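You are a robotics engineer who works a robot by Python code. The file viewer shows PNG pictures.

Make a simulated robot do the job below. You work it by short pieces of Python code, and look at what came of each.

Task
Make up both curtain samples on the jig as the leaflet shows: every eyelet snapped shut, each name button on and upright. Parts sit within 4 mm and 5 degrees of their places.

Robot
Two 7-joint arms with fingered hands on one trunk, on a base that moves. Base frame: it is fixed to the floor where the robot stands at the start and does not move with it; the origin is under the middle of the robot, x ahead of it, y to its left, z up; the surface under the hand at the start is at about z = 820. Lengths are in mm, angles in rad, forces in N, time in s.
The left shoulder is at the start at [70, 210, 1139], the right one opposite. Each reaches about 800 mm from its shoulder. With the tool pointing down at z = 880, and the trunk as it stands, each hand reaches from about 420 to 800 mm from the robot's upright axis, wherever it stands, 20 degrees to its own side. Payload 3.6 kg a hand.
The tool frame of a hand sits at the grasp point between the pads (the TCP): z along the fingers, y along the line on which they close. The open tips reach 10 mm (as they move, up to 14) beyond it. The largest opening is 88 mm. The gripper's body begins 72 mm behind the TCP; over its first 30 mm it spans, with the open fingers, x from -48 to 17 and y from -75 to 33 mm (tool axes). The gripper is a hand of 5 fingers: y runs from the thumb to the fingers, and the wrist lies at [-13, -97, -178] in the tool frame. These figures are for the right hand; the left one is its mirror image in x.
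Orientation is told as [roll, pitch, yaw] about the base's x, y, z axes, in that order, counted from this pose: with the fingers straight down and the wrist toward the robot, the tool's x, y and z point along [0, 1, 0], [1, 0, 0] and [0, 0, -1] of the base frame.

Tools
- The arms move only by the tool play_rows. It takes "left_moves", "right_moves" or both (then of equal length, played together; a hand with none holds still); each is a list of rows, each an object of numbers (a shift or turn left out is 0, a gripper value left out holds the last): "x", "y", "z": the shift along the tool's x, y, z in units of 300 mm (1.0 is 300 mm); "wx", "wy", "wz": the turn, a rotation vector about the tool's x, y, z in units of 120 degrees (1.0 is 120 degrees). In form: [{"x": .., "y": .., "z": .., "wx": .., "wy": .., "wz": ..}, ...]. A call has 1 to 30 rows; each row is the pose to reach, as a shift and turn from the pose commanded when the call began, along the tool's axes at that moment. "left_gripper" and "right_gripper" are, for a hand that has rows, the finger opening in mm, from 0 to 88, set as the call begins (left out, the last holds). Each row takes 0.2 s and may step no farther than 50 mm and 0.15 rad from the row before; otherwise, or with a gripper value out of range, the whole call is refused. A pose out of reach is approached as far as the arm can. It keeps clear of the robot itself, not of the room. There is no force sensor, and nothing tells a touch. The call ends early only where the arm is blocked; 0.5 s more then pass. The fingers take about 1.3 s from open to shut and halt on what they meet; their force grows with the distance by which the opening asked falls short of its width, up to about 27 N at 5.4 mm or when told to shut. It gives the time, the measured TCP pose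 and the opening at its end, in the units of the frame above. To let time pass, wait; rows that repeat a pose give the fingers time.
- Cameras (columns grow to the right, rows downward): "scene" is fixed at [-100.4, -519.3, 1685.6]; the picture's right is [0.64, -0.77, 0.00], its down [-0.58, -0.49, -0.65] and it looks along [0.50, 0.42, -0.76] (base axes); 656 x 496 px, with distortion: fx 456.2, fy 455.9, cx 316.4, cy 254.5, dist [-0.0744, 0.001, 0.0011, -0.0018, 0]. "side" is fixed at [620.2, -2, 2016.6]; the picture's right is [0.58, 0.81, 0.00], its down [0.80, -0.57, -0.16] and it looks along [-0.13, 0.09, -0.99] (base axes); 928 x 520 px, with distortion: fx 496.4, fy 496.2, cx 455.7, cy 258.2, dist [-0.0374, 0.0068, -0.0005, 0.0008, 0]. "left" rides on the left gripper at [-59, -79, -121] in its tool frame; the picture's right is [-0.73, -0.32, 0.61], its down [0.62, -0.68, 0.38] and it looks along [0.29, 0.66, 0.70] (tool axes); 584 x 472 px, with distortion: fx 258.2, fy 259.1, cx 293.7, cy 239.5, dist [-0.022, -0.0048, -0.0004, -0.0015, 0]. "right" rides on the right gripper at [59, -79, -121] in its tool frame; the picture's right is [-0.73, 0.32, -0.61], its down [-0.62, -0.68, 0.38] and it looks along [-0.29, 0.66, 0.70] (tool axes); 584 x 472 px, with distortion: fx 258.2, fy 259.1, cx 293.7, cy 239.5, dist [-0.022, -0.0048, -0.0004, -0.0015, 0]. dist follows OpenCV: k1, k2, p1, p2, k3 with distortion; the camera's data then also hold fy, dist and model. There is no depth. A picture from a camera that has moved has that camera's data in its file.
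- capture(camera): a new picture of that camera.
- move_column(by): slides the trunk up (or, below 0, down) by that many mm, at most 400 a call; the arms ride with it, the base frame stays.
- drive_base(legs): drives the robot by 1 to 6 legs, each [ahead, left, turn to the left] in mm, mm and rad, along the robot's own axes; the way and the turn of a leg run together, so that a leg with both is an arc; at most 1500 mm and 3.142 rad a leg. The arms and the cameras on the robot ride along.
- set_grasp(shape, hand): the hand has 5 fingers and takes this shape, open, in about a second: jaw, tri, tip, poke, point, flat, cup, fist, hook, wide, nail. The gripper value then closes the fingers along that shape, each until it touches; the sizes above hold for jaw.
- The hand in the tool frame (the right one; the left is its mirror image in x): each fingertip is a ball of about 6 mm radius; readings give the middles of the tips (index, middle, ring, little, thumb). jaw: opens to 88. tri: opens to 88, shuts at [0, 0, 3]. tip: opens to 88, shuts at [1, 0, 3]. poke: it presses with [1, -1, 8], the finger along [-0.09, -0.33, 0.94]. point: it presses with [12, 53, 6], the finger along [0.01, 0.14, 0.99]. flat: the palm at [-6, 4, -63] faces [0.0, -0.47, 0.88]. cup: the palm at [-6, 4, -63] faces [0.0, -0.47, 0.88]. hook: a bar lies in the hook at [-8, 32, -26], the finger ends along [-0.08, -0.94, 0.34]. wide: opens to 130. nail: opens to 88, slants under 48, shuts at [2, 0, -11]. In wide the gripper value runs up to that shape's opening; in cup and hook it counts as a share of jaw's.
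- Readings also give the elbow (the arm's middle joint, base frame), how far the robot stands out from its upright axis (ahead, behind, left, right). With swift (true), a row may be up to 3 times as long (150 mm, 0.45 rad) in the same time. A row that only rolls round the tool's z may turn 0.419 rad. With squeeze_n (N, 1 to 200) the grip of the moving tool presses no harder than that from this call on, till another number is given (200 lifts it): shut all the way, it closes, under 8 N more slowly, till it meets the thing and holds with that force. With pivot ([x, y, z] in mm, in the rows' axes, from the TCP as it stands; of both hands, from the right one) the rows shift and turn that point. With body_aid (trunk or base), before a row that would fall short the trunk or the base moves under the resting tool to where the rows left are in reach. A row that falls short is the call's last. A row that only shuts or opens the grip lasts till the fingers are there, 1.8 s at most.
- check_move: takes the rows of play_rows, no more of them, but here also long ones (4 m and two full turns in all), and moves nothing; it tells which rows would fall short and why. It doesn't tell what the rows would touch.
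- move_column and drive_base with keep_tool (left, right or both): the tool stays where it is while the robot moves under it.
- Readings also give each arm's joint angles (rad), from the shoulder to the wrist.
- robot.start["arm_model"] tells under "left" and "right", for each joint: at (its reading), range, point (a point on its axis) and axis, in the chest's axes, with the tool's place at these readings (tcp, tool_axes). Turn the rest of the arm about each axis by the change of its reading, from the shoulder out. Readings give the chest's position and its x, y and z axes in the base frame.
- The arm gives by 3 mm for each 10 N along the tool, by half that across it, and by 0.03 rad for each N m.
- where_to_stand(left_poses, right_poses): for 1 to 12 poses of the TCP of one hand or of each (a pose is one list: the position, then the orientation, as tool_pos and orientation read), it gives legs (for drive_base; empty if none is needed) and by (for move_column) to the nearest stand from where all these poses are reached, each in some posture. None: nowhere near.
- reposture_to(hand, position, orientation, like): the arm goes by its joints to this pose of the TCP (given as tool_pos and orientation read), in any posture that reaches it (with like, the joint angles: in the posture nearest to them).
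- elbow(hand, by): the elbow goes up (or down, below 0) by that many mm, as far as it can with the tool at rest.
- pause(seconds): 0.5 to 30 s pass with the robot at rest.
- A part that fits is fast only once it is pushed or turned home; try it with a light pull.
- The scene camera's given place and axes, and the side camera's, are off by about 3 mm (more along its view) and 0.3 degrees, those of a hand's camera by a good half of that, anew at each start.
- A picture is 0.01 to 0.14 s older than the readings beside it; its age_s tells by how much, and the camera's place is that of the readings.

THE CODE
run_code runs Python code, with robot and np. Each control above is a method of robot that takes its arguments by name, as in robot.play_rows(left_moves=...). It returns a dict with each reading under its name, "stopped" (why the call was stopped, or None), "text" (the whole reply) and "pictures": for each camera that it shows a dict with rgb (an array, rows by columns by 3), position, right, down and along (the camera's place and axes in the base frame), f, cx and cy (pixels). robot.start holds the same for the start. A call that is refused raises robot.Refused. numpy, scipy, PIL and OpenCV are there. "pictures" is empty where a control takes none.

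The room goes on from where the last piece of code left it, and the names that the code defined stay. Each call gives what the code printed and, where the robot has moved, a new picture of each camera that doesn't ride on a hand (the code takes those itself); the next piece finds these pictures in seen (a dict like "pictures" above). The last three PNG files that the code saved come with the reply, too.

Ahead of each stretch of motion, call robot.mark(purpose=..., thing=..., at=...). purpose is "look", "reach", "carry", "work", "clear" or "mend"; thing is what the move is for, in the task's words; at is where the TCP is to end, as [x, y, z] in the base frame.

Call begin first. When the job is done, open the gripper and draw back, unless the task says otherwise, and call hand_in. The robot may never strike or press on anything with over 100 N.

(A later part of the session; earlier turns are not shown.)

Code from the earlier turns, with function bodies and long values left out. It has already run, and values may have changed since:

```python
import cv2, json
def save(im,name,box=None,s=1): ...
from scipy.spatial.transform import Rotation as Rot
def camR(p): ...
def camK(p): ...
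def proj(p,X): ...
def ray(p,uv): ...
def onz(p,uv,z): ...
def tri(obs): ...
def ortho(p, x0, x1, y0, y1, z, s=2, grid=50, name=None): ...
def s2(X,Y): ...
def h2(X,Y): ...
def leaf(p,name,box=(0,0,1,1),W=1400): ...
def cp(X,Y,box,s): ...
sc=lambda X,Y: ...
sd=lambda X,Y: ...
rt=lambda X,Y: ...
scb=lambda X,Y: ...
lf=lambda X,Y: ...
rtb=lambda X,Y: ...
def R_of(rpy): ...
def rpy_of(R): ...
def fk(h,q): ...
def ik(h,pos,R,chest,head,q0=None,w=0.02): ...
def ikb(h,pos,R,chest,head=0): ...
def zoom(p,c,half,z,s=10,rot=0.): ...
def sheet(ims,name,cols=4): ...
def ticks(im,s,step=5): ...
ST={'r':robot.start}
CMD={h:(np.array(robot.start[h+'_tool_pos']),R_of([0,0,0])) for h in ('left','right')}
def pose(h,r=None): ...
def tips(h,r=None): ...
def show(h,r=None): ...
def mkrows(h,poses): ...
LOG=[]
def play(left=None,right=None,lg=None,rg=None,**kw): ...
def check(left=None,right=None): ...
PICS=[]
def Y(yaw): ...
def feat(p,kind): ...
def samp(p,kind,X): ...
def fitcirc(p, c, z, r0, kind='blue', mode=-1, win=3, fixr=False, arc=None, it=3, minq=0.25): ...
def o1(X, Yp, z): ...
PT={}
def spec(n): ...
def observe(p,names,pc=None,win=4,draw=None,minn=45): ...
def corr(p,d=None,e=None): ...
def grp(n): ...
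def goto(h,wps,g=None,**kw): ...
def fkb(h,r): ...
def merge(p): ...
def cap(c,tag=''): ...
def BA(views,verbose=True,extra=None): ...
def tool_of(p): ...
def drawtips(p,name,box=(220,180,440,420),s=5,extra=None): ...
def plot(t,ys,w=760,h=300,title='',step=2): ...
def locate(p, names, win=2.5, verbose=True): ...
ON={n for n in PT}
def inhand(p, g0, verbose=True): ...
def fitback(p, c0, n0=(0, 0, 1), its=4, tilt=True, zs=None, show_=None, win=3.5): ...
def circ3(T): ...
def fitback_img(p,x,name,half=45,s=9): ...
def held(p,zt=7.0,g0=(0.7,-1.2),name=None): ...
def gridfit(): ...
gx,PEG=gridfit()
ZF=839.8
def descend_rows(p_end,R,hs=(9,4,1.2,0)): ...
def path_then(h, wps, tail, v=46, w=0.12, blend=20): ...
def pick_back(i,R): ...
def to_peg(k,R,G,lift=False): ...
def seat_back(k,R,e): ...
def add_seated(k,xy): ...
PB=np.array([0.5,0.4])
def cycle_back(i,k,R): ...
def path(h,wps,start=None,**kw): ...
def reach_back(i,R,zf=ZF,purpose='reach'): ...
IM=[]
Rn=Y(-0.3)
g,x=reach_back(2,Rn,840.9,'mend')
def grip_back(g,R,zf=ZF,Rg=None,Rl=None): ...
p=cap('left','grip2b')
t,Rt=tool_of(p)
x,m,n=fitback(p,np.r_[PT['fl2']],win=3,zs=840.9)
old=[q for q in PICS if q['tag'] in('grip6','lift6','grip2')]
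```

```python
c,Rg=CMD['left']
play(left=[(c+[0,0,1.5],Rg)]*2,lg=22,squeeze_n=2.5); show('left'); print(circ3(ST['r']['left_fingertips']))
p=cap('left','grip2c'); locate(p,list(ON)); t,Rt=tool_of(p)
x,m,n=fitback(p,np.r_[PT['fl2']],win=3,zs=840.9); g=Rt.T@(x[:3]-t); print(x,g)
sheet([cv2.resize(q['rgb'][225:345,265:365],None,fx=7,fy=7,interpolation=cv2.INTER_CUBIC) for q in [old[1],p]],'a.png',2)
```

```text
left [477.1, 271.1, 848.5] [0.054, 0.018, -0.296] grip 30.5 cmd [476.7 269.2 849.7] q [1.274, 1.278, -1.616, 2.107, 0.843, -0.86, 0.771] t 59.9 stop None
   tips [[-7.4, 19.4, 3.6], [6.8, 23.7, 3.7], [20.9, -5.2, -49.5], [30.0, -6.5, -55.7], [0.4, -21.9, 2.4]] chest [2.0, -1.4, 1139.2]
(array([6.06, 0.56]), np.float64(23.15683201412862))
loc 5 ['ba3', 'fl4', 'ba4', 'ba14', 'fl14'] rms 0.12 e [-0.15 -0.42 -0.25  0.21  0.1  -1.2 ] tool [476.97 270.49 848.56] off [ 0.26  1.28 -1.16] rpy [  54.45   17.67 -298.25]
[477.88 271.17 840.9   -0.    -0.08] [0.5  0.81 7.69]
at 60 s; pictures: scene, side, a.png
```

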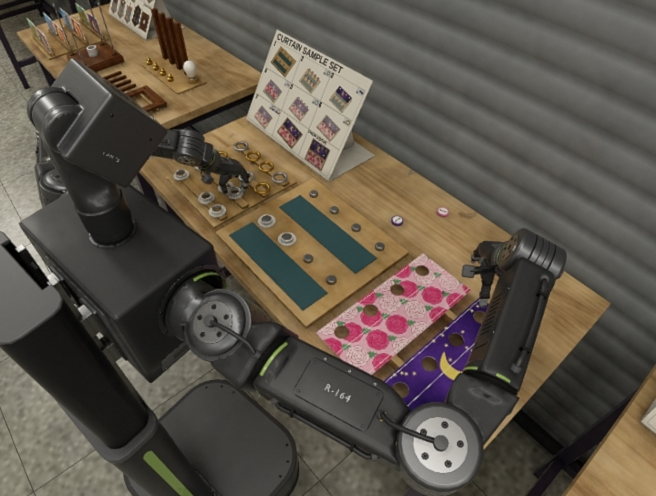

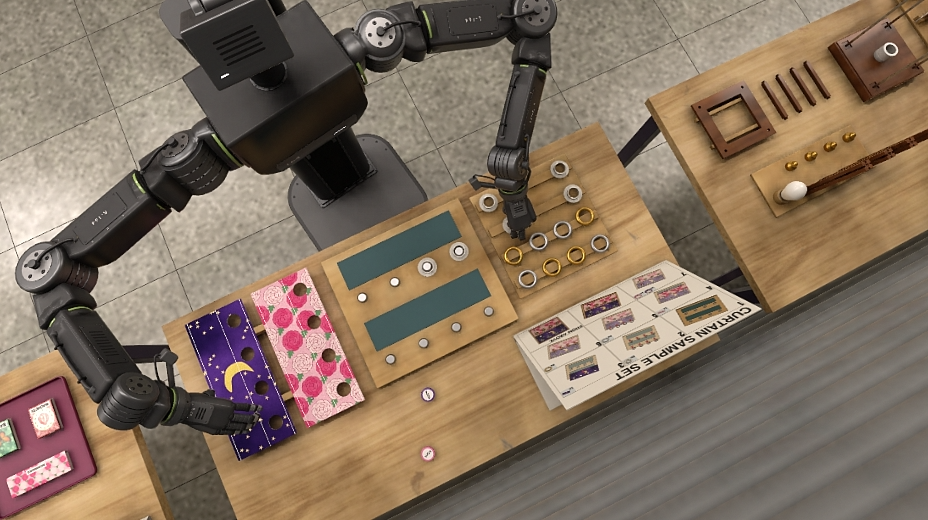

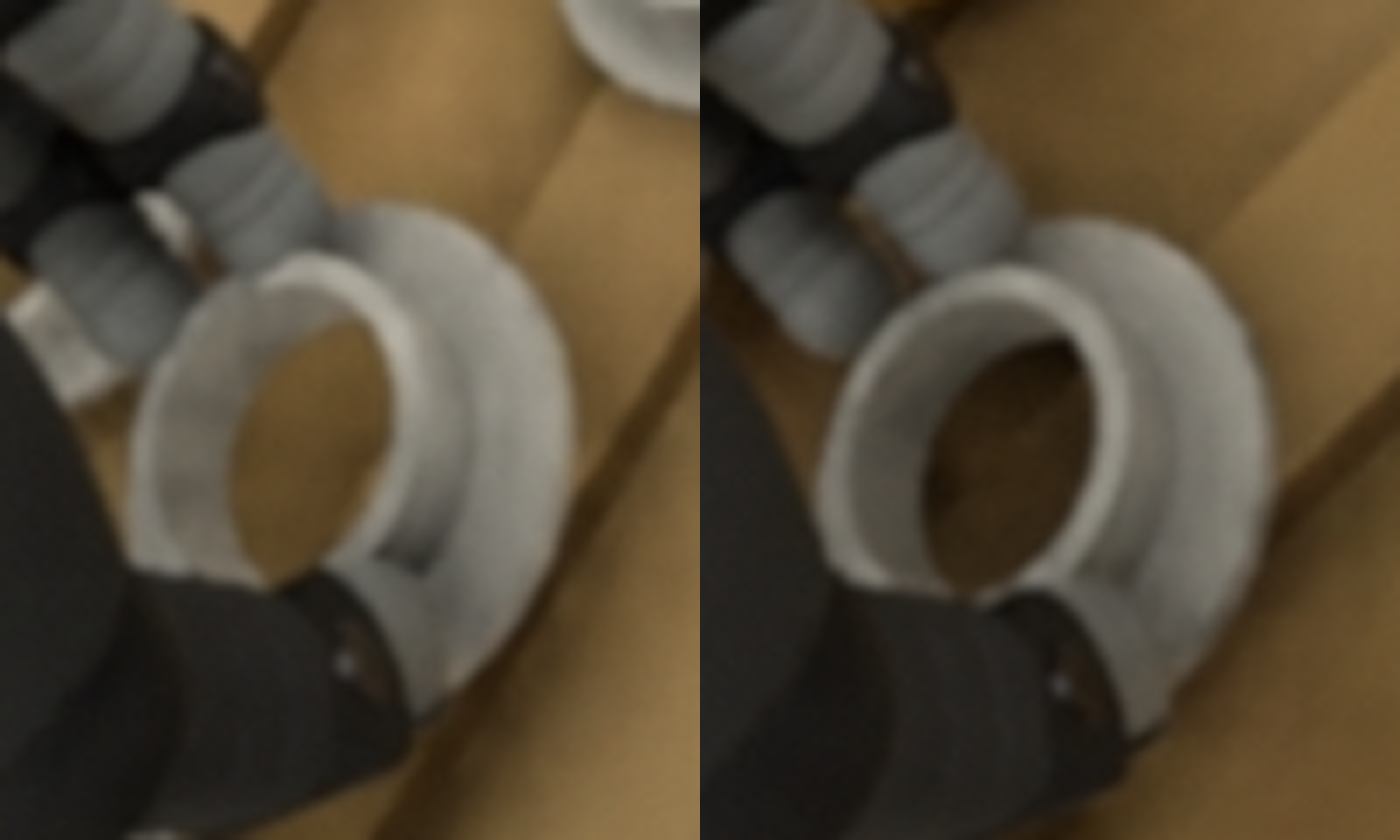

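```python
PIT=Rot.from_euler('x',-0.024).as_matrix()
c,Rg=CMD['left']; Rg=Rg@PIT; Rn=Y(-0.3)@PIT
play(left=[(c+[0,-0.5,0],Rg)],lg=34)
play(left=[CMD['left']],lg=22,squeeze_n=2.5); show('left'); print(circ3(ST['r']['left_fingertips']))
p=cap('left','grip2d'); locate(p,list(ON)); t,Rt=tool_of(p)
x,m,n=fitback(p,np.r_[PT['fl2']],win=3,zs=840.9); g=Rt.T@(x[:3]-t); print(x,g)
sheet([cv2.resize(q['rgb'][225:345,265:365],None,fx=7,fy=7,interpolation=cv2.INTER_CUBIC) for q in [old[1],p]],'a.png',2)
```

```text
left [476.1, 269.9, 849.3] [0.059, -0.003, -0.298] grip 26.0 cmd [476.7 268.7 849.7] q [1.264, 1.285, -1.614, 2.119, 0.805, -0.848, 0.796] t 61.7 stop None
   tips [[-7.2, 17.4, 2.9], [6.8, 19.1, 3.0], [22.2, -5.4, -49.6], [30.6, -5.8, -54.6], [0.1, -19.8, 2.5]] chest [1.9, -1.5, 1139.2]
(array([ 2.03, -0.11]), np.float64(19.78900161524408))
loc 6 ['ba3', 'fl4', 'ba4', 'ba14', 'ba1', 'fl14'] rms 0.21 e [ 0.87 -0.02 -0.17  0.18  0.15  0.11] tool [477.26 269.6  849.09] off [ 0.55  0.89 -0.63] rpy [  59.05   -2.67 -298.92]
[478.1  270.76 840.9   -0.01  -0.08] [0.87 0.44 8.26]
at 62 s; pictures: scene, side, a.png
```

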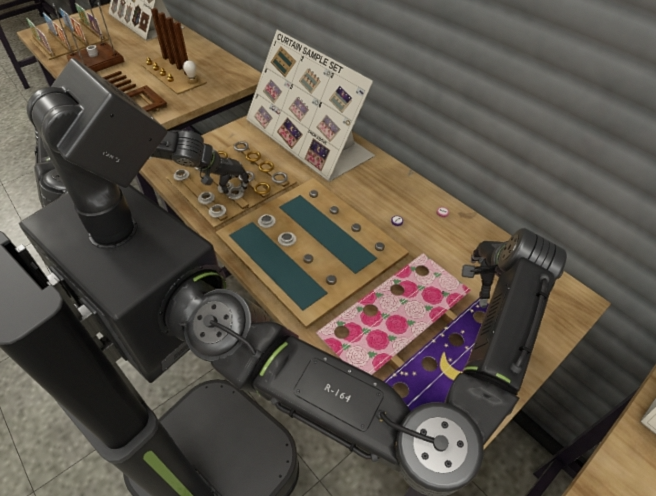

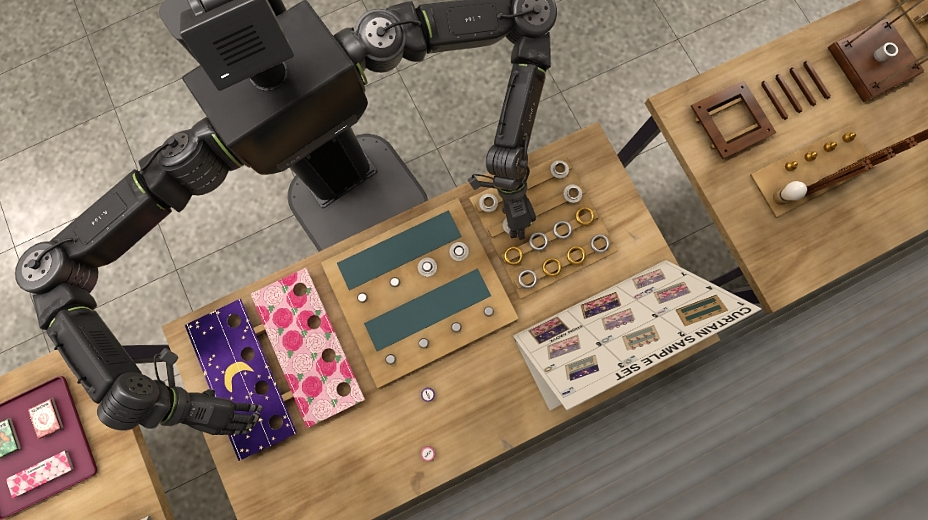

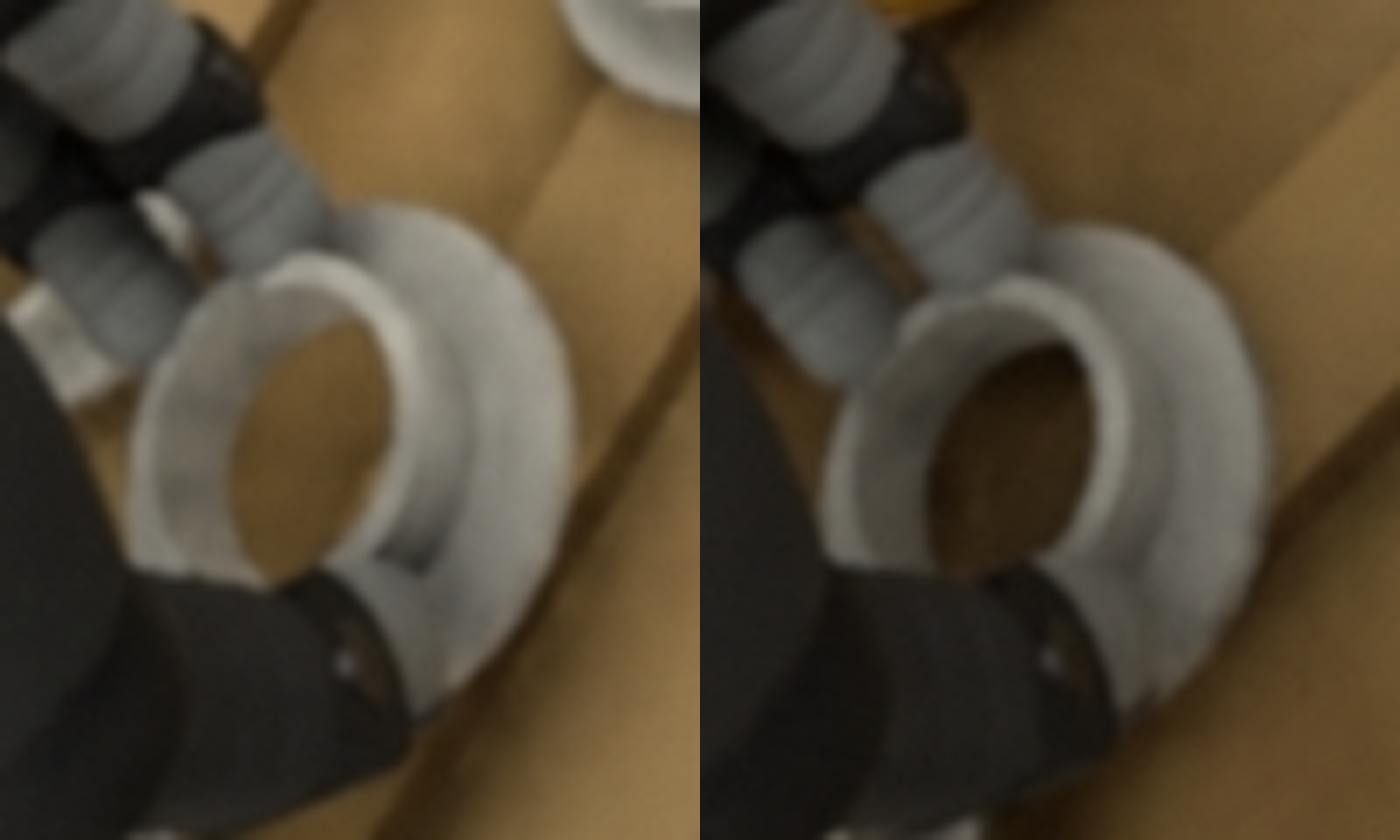

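```python
def press_lift(g,Rg,Rl,top=24):
    c=CMD['left'][0]; dn=g[2]-4.0
    robot.mark(purpose='carry',thing='eyelet back',at=[float(c[0]),float(c[1]),871.])
    play(left=[(c+[0,0,-dn],Rg)]*2+[(c+[0,0,h],Rg if h<5 else Rl) for h in (0,6,14,20,top-1)]); show('left')
    p=cap('left','lift'); locate(p,list(ON),verbose=False); x,G=held(p,zt=5.7,g0=(g[0],-1)); IM.append(fitback_img(p,x,None,s=6))
    return G,p
IM=[]
G,p=press_lift(g+[0,0,0.6],Rg,Rn)
sheet([cv2.resize(q['rgb'][225:345,265:365],None,fx=7,fy=7,interpolation=cv2.INTER_CUBIC) for q in [old[1],p]],'a.png',2)
```

```text
left [476.7, 268.7, 873.4] [0.002, -0.021, -0.298] grip 25.6 cmd [476.7 268.7 872.7] q [1.389, 1.33, -1.67, 2.14, 0.937, -0.819, 0.749] t 63.7 stop None
   tips [[-7.9, 17.4, 3.8], [7.2, 18.1, 3.0], [22.2, -5.4, -49.6], [31.3, -6.4, -54.7], [0.1, -19.8, 2.5]] chest [2.5, -0.2, 1135.8]
held [474.81 269.4  867.09  -0.02   0.03] 0.2 [46, 47] tool [-0.29 -2.    5.68] free [-0.84 -3.38  3.86] [0.02 0.01] tips (array([ 0.48, -0.26]), np.float64(19.54674714226507))
at 64 s; pictures: scene, side, a.png
```

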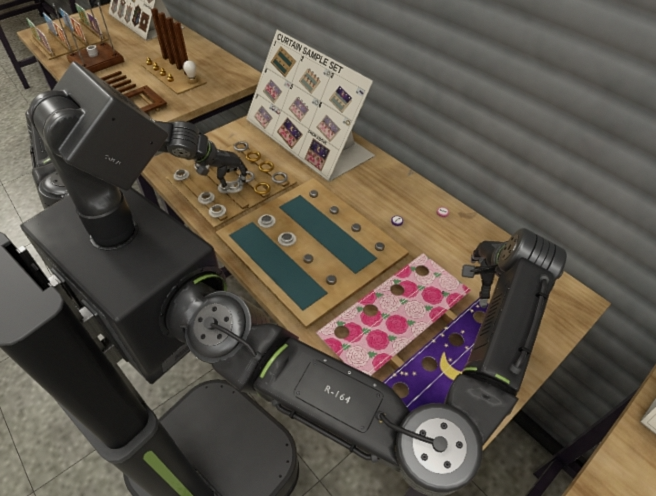

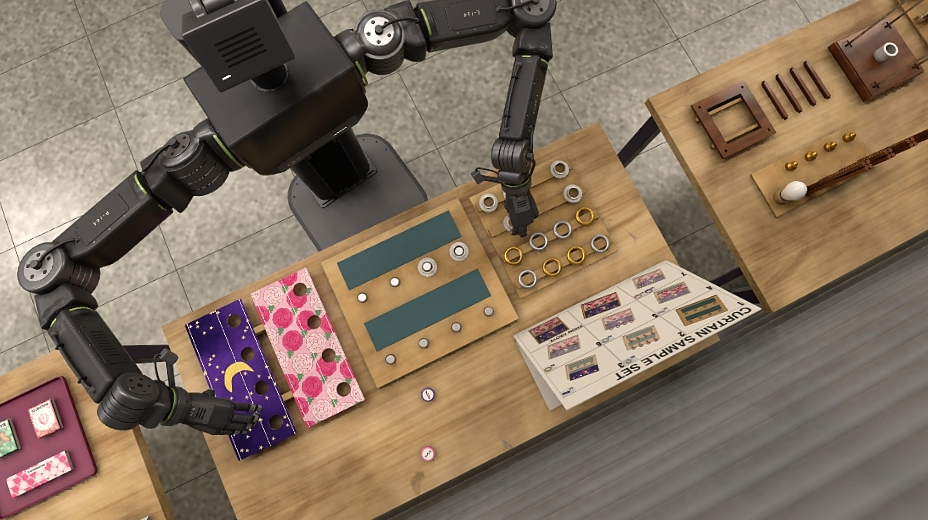

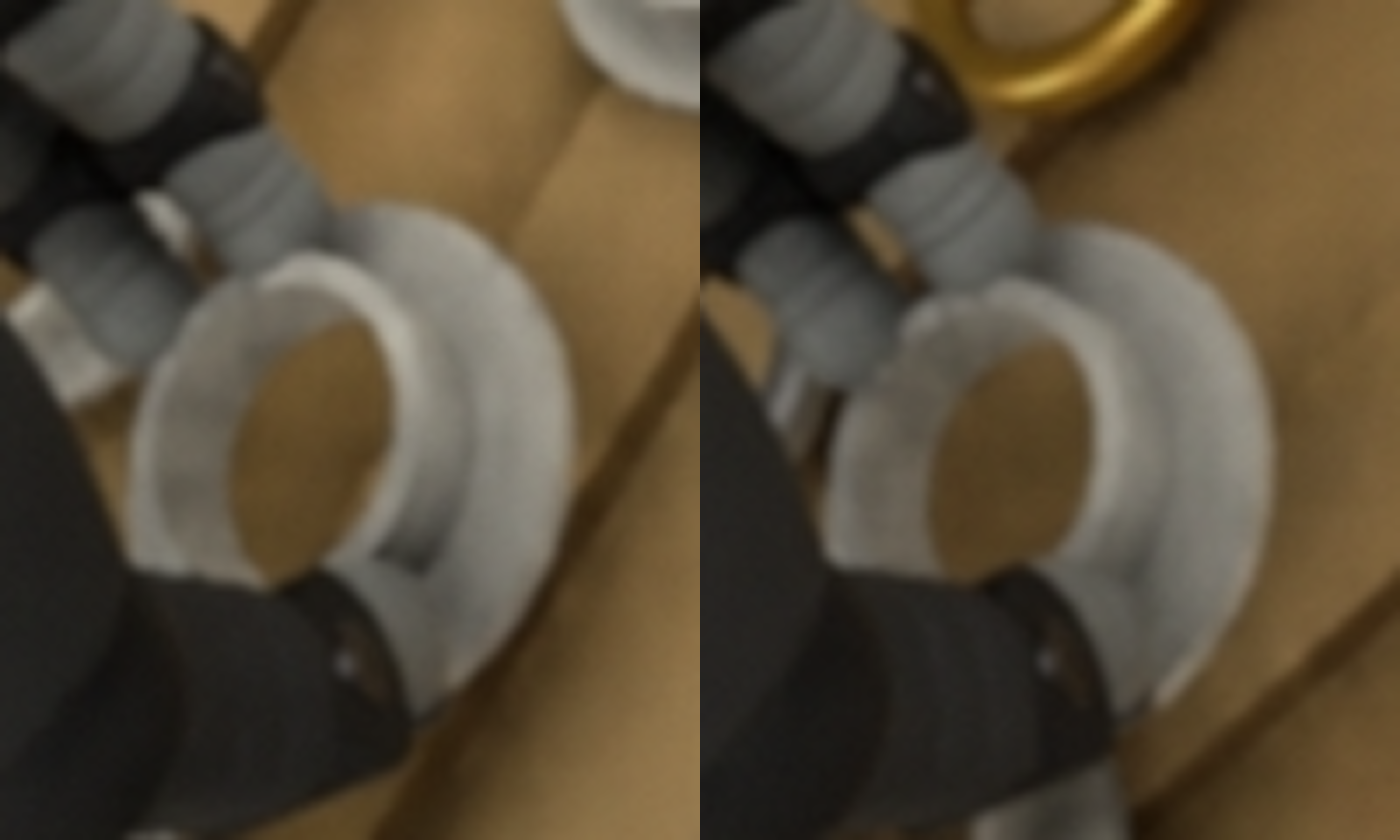

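```python
p2=cap('left','lift_b'); p2['e']=p['e']; x,G=held(p2,zt=7.2,g0=(0.4,-1)); x,G=held(p,zt=7.2,g0=(0.4,-1))
```

```text
held [476.   269.61 865.59  -0.05   0.03] 0.19 [46, 46] tool [ 0.26 -0.95  7.2 ] free [-0.83 -3.34  3.92] [0.02 0.01] tips (array([ 0.48, -0.26]), np.float64(19.54674714226507))
held [476.   269.61 865.59  -0.05   0.04] 0.18 [46, 45] tool [ 0.25 -0.94  7.2 ] free [-0.76 -3.15  4.16] [0.02 0.02] tips (array([ 0.48, -0.26]), np.float64(19.54674714226507))
at 64 s; pictures: none, as the robot has not moved
```

```python
def carry_back(k,R,G,zt=6.3,via=None):
    pg=PEG[k]+PB; hv=np.r_[pg,858.]-R@np.r_[G[:2],0]-np.array([0.2,-0.2,0.3]); c,Rc=CMD['left']
    robot.mark(purpose='carry',thing='eyelet back onto a peg of the jig',at=[float(hv[0]),float(hv[1]),846.])
    wp=([(np.r_[via,871],R)] if via is not None else [])+[(np.r_[hv[:2],870],R),(hv+[0,0,4],R)]
    play(left=path('left',wp,v=47,blend=(60 if via is not None else 12))+[(hv,R)],squeeze_n=2); show('left')
    ON.discard('pg%d'%k)
    p=cap('left','hov%d'%k); locate(p,list(ON))
    x,G=held(p,zt=zt,g0=G[:2]); e=x[:2]-pg; print('err',e); IM.append(fitback_img(p,x,None,s=6))
    if not 23.5<ST['r']['left_grip_width']<32 or np.abs(e).max()>3.5 or np.abs(x[3:]).max()>0.12: raise SystemExit('check hover')
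    c=CMD['left'][0]; tg=np.r_[c[:2]-0.6*e,839.85+zt-0.4]
    play(left=descend_rows(tg,R,(8,4,1.3,0)))
    robot.mark(purpose='clear',thing='eyelet back',at=[float(tg[0]),float(tg[1]),876.])
    play(left=[CMD['left']],lg=35); show('left')
    p=cap('left','seat%d'%k); locate(p,list(ON))
    x,m,n=fitback(p,np.r_[pg,839.85],win=3,zs=839.85); xf,_,_=fitback(p,x[:3],win=2); print('seated',x,round(m,2),n,'d',x[:2]-PEG[k],'free',xf); IM.append(fitback_img(p,x,None,s=6))
    add_seated(k,x[:2])
Rb=Y(-0.6)@PIT
IM=[]
try: carry_back(6,Rb,np.array([0.0,-1.5]),via=(490,40))
except SystemExit as e: print('HALT',e)
sheet(IM,'a.png')
```

```text
left [428.4, -41.4, 857.8] [0.002, -0.024, -0.602] grip 23.8 cmd [428.7 -41.1 857.7] q [1.297, 0.456, -1.651, 2.094, 0.642, -1.222, 1.185] t 66.2 stop None
   tips [[-7.5, 16.9, 3.8], [6.6, 17.2, 3.5], [20.5, -5.9, -46.4], [30.3, -7.7, -51.3], [0.1, -17.9, 2.4]] chest [3.2, -1.8, 1138.4]
loc 6 ['hr2', 'ba15', 'pg7', 'br', 'hr3', 'fl15'] rms 0.21 e [0.38 0.47 0.09 0.32 1.05 2.51] tool [428.01 -40.69 858.14] off [-0.64  0.4   0.41] rpy [   2.26  -22.22 -598.71]
held [426.18 -41.11 851.81  -0.05  -0.17] 0.47 [14, 9] tool [-1.39 -1.42  6.3 ] free [-9.52 -9.72 -7.41] [ 0.09 -0.31] tips (array([-0.09,  0.29]), np.float64(18.18868598191629))
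err [-1.44 -0.66]
HALT check hover
at 66 s; pictures: scene, side, a.png
```

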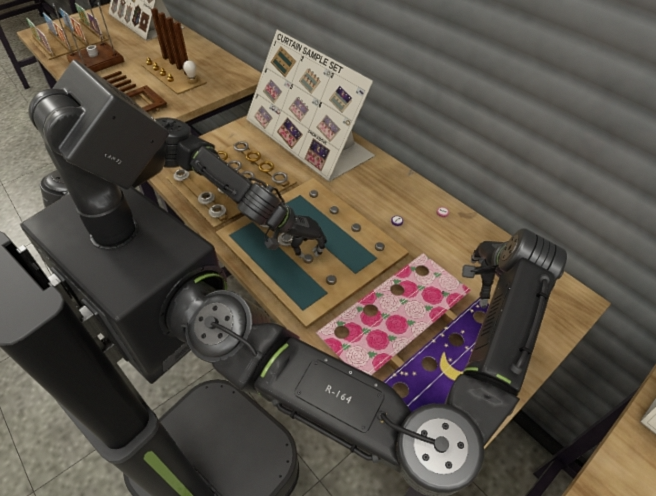

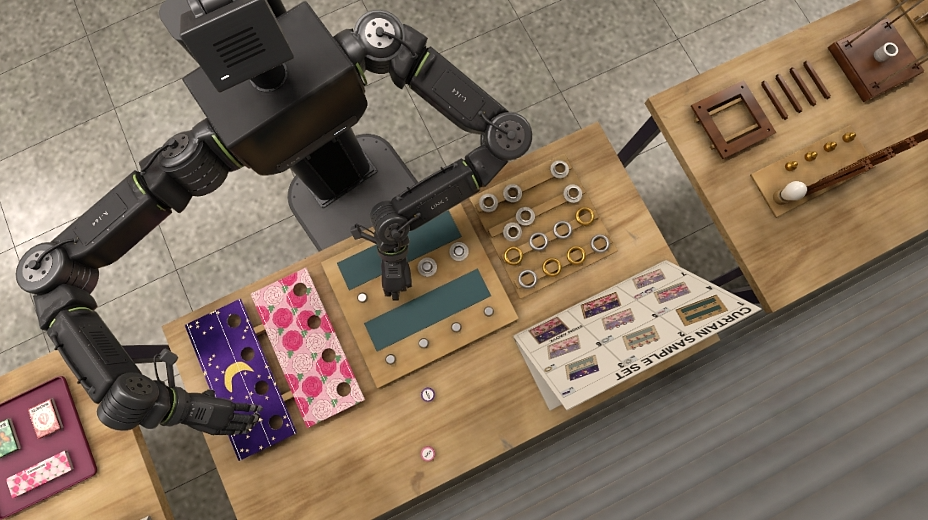

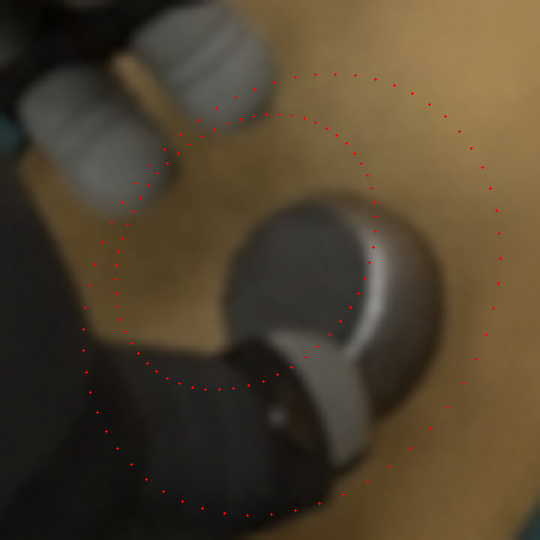

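```python
ON.add('pg6')
ps=cap('side'); q=corr(ps); c0=onz(q,(512,232),838); print(c0)
for nm,c in (('fallen',c0),('fl1',PT['fl1'])):
    f=fitcirc(q,c,838,23,win=4); print(nm,f['c'],f['r'],f['mad'],f['n'],c)
    if nm=='fallen': cF=f['c']
ortho(q,420,600,180,360,838,s=5,name='a.png')
robot.mark(purpose='mend',thing='the eyelet back that fell on the rack',at=[float(cF[0]),float(cF[1]),835.])
c,Rc=CMD['left']
goto('left',[(np.r_[c[:2],885],Rc),(np.r_[cF[0]-5,cF[1]-10,885],Y(-0.6))],v=47,blend=14)
r=robot.set_grasp(shape='nail',hand='left'); ST['r']=r; show('left')
p=cap('left','nailopen'); locate(p,list(ON)); x,m,n=fitback(p,cF,win=4,its=6); print(x,m,n); XF=x
save(p['rgb'],'b.png',s=2)
```

```text
[492.9  260.24 838.  ]
fallen [491.75 261.18 838.  ] 23.150050629249556 0.2017671412806088 72 [492.9  260.24 838.  ]
fl1 [478.56 310.31 838.  ] 23.12391768774722 0.201102967118171 72 [479.04 309.83 839.81]
left [485.7, 252.7, 884.9] [-0.005, -0.004, -0.602] grip 82.0 cmd [486.7 251.2 885. ] q [1.415, 1.279, -1.635, 2.032, 1.295, -0.759, 0.232] t 69.4 stop None
   tips [[-0.6, 48.0, 2.4], [6.4, -3.2, -37.7], [20.5, -5.9, -46.4], [30.3, -7.7, -51.3], [0.5, -48.8, 1.7]] chest [2.1, -0.6, 1137.1]
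loc 14 ['ba15', 'fl4', 'pg0', 'pg2', 'ba4', 'br', 'ba14', 'bm', 'fl1', 'ba1', 'fl14', 'fl15', 'ri7', 'ri2'] rms 0.31 e [ 0.21 -0.36  0.11  0.92 -1.05 -0.94] tool [485.91 252.31 885.5 ] off [-0.83  1.13  0.5 ] rpy [  -2.23   -3.9  -602.8 ]
[491.69 261.72 837.21   0.24  -0.04] 0.09897393364082419 [47, 90]
at 69 s; pictures: scene, side, a.png, b.png
```

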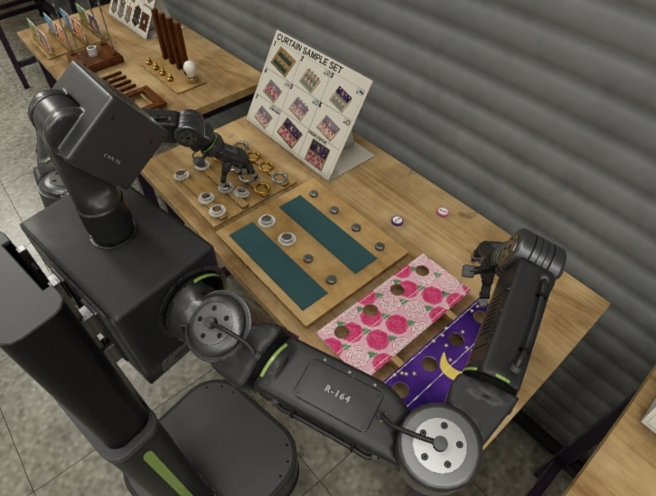

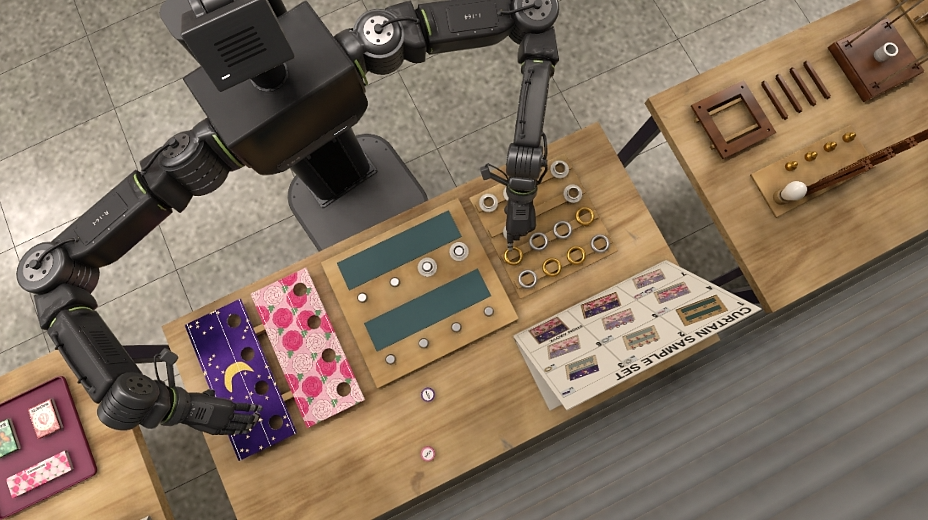

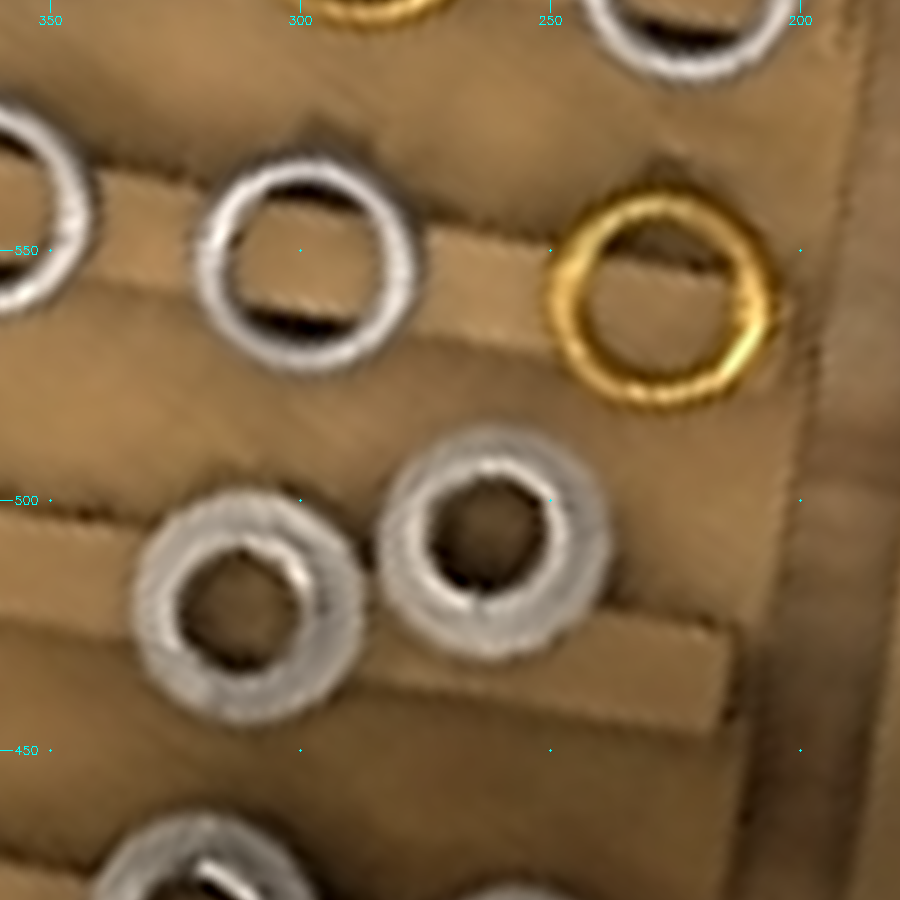

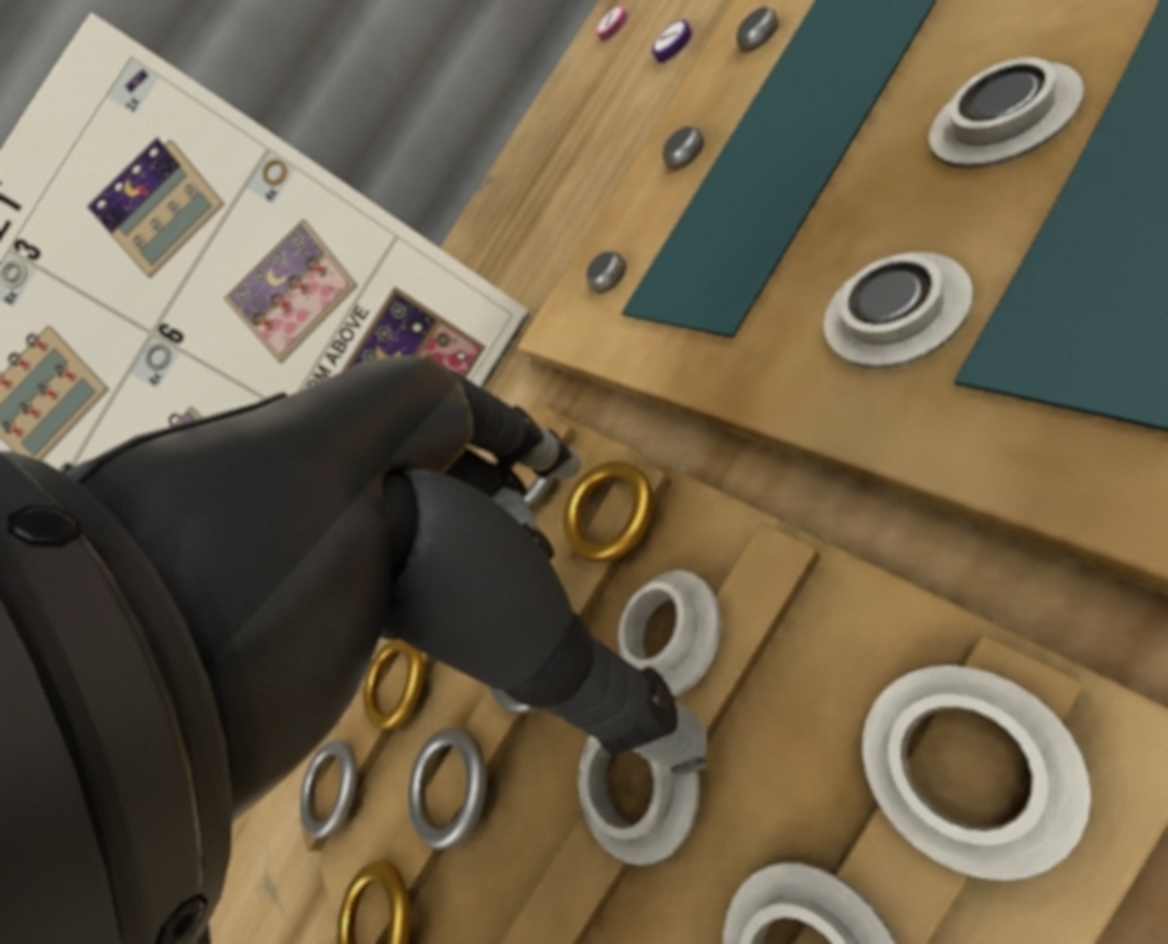

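```python
def Rn_of(n,yaw):
    n=np.array(n,float);n/=np.linalg.norm(n); ax=np.cross([0,0,1],n); s=np.linalg.norm(ax)
    return (Rot.from_rotvec(ax/s*np.arcsin(s)).as_matrix() if s>1e-6 else np.eye(3))@Y(yaw),n
Rf,nrm=Rn_of([0.24,-0.04,1],-0.12); cF=XF[:3]
goto('left',[(cF+nrm*27,Rf)],g=41,v=20); show('left')
p=cap('left','nail41'); locate(p,list(ON)); t,R=tool_of(p); x,m,n=fitback(p,cF,n0=(.24,-.04),win=3,its=5); print(x,m,n,R.T@(x[:3]-t))
drawtips(p,'a.png',box=(240,200,400,380),s=6)
pc=cap('scene'); u=proj(corr(pc),t); save(pc['rgb'],'b.png',box=(int(u[0])-35,int(u[1])-40,int(u[0])+35,int(u[1])+25),s=14)
```

```text
left [496.7, 260.3, 862.7] [0.013, 0.235, -0.12] grip 41.8 cmd [498.  260.7 863.4] q [1.433, 1.103, -1.662, 1.929, 1.126, -1.101, 0.815] t 71.3 stop None
   tips [[-1.2, 26.7, -10.9], [6.9, -3.0, -38.8], [21.7, -5.9, -46.5], [30.6, -7.3, -51.7], [0.1, -27.1, -12.4]] chest [2.8, -2.1, 1138.9]
loc 6 ['ri0', 'ba3', 'fl4', 'ba4', 'ri4', 'fl3'] rms 0.41 e [-0.66 -0.03 -0.1  -0.84  1.05 -3.74] tool [496.79 260.73 863.2 ] off [-1.2   0.06 -0.24] rpy [  12.34  236.12 -123.31]
[491.04 261.33 838.46   0.25  -0.04] 0.19001213875375456 [74, 76] [-0.42  0.17 25.4 ]
at 71 s; pictures: scene, side, a.png, b.png
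```

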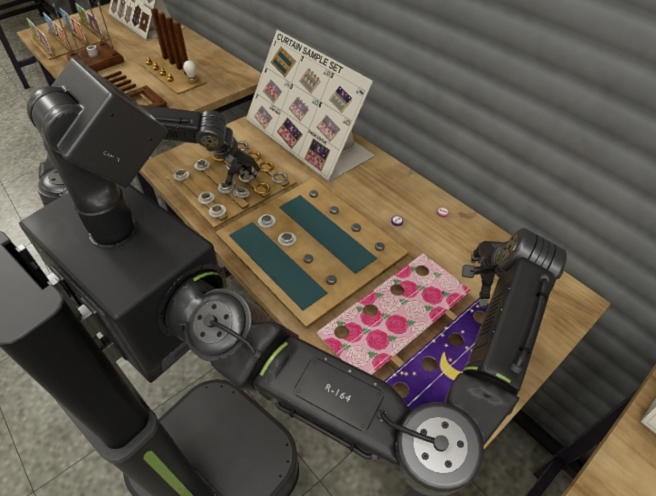

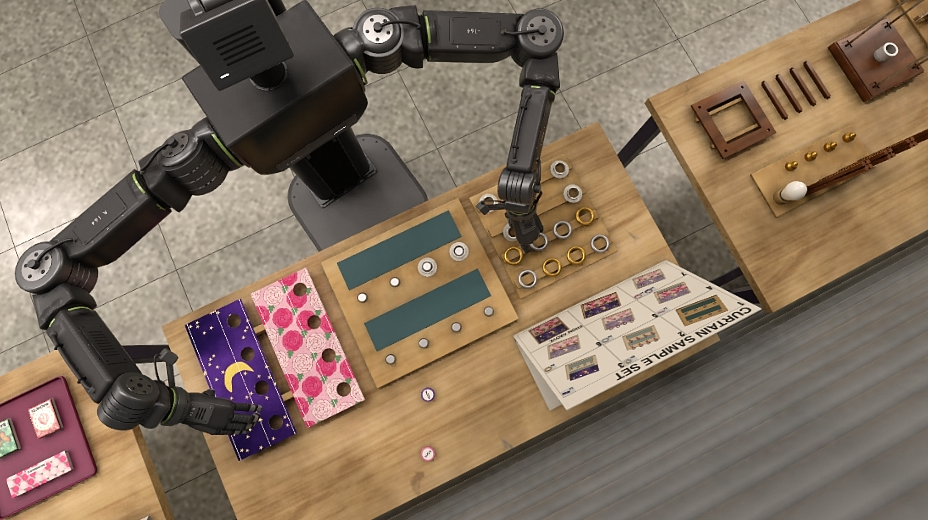

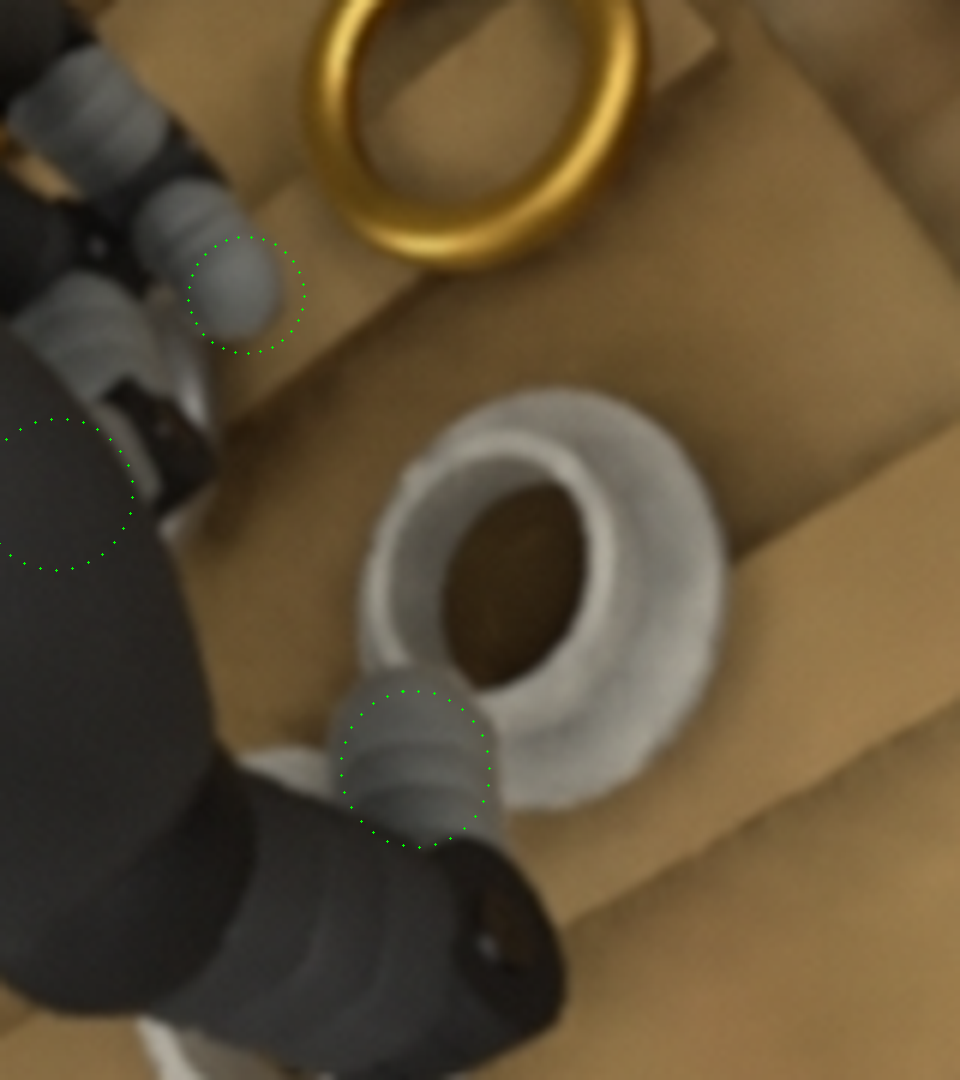

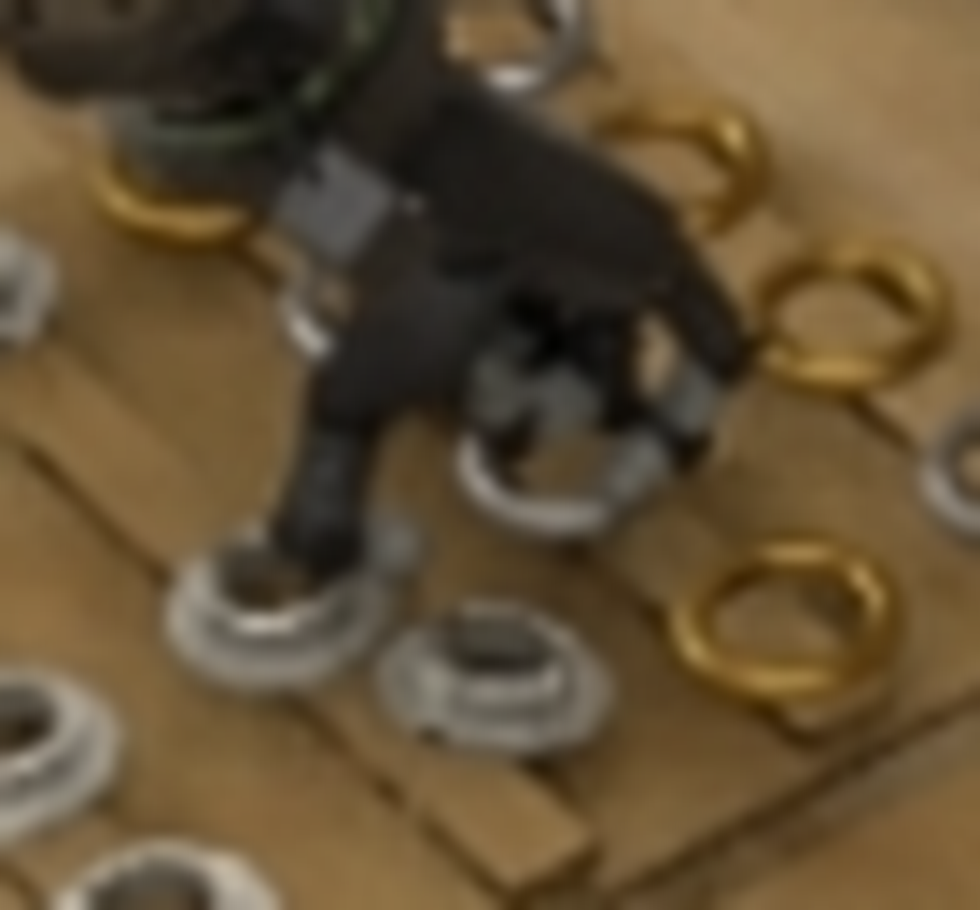

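```python
c,Rc=CMD['left']
goto('left',[(c+[0,0,16],Rc)],v=14)
r=robot.set_grasp(shape='tri',hand='left'); ST['r']=r
Rf2=Rf@PIT; cF=np.array([491.6,261.6,837.2])
tg=cF-Rf2@np.array([0.3,0,7.6])-np.array([0,0.2,0.5])
goto('left',[(tg+nrm*30,Rf2)],g=36,v=8,n=4)
goto('left',[(tg,Rf2)],v=9); show('left')
p=cap('left','tilt_at'); locate(p,list(ON)); t,R=tool_of(p); x,m,n=fitback(p,cF,n0=(.24,-.04),win=3,its=5,zs=837.2); g=R.T@(x[:3]-t); print(x,m,n,g); fitback_img(p,x,'a.png');
```

```text
left [494.0, 260.2, 844.4] [0.011, 0.22, -0.121] grip 36.1 cmd [493.2 260.8 844.1] q [1.381, 1.112, -1.663, 1.937, 1.065, -1.058, 0.843] t 76.2 stop None
   tips [[-7.2, 24.5, 3.2], [6.7, 23.8, 2.8], [21.1, -6.2, -46.5], [30.6, -7.3, -51.7], [-0.1, -24.8, 3.0]] chest [2.8, -2.2, 1138.9]
loc 5 ['ri0', 'ba3', 'ri4', 'fl3', 'ba1'] rms 0.55 e [-0.45 -0.05  0.09  0.53  0.57  0.6 ] tool [493.21 260.57 844.79] off [ 0.05 -0.26  0.67] rpy [  12.15  221.53 -119.71]
[491.67 261.5  837.2    0.25  -0.06] 0.09947338744785661 [59, 79] [0.64 0.07 7.77]
at 76 s; pictures: scene, side, a.png
```

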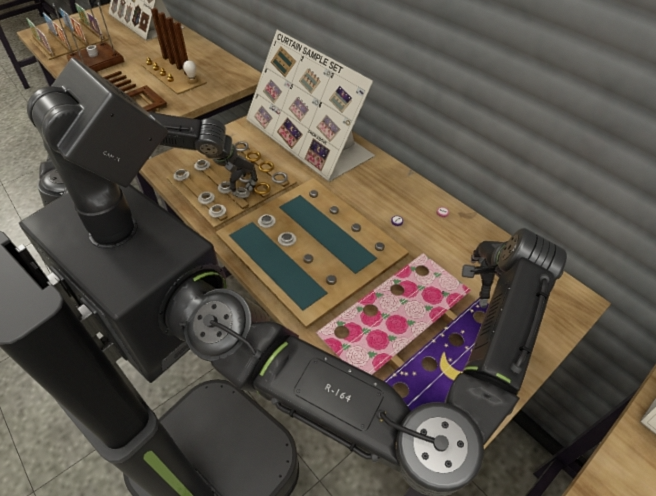

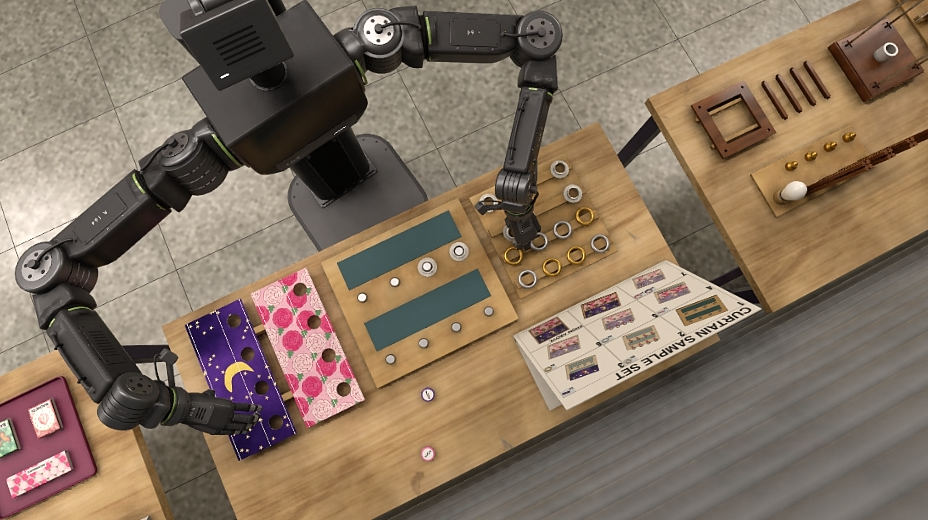

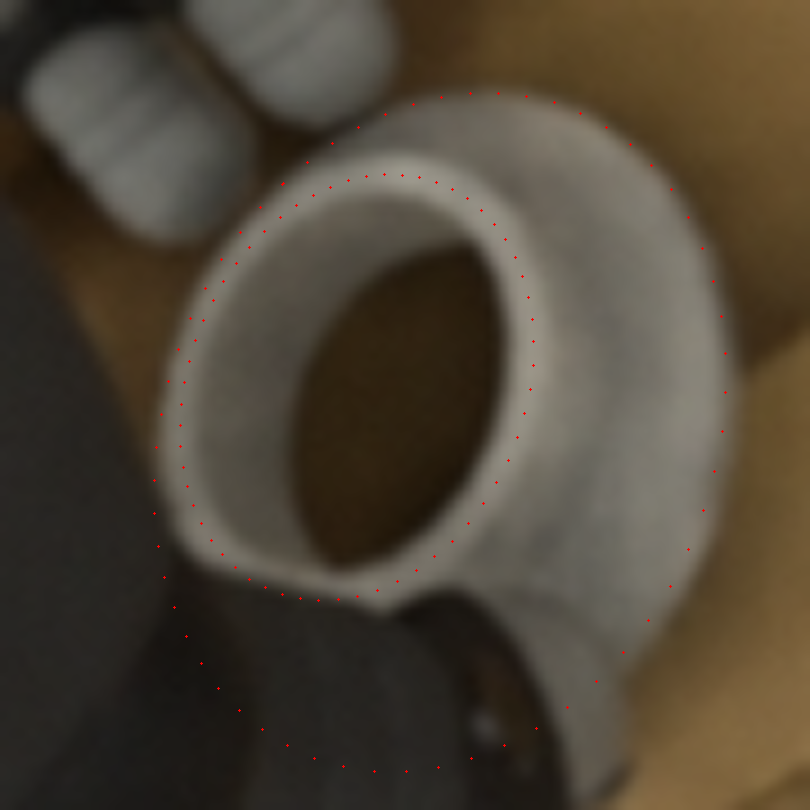

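```python
c,Rc=CMD['left']
play(left=[(c-nrm*1.3,Rc)],lg=24,squeeze_n=2); show('left')
Rn=Y(-0.25)@PIT
goto('left',[(np.array([483,257,847.8]),Rn_of([0.12,-0.02,1],-0.18)[0]@PIT),(np.array([469.,250,847.3]),Rn),(np.array([469.,250,846.]),Rn)],v=8,w=0.06,blend=4); show('left')
p=cap('left','dragged'); locate(p,list(ON)); t,R=tool_of(p); x,m,n=fitback(p,np.array([469,250,839.8]),win=4,its=5,zs=839.8); g=R.T@(x[:3]-t); print(x,m,n,g); fitback_img(p,x,'a.png');
```

```text
left [494.0, 261.1, 842.9] [0.011, 0.22, -0.121] grip 28.0 cmd [492.9 260.9 842.9] q [1.377, 1.112, -1.665, 1.939, 1.061, -1.056, 0.846] t 77.0 stop None
   tips [[-6.0, 20.0, 2.1], [7.3, 20.5, 2.9], [21.0, -6.2, -47.7], [29.7, -6.7, -53.3], [0.7, -20.9, 2.9]] chest [2.5, -2.3, 1139.0]
left [468.8, 249.5, 846.0] [0.0, -0.018, -0.248] grip 26.9 cmd [469. 250. 846.] q [1.281, 1.269, -1.662, 2.157, 0.745, -0.846, 0.948] t 79.2 stop None
   tips [[-6.4, 19.1, 3.1], [7.3, 20.5, 2.9], [20.9, -6.0, -49.0], [30.2, -8.1, -54.1], [-0.2, -21.0, 2.4]] chest [2.3, -2.2, 1139.0]
loc 7 ['ba3', 'fl4', 'pg0', 'ba4', 'ba14', 'ba1', 'fl14'] rms 0.30 e [ 0.82 -0.48 -0.15  0.    1.25 -0.48] tool [468.97 250.11 846.28] off [-0.03  0.11  0.28] rpy [   0.09  -15.72 -249.17]
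[470.36 250.65 839.8    0.01  -0.01] 0.09717678288052589 [41, 66] [0.87 1.11 6.5 ]
at 79 s; pictures: scene, side, a.png
```

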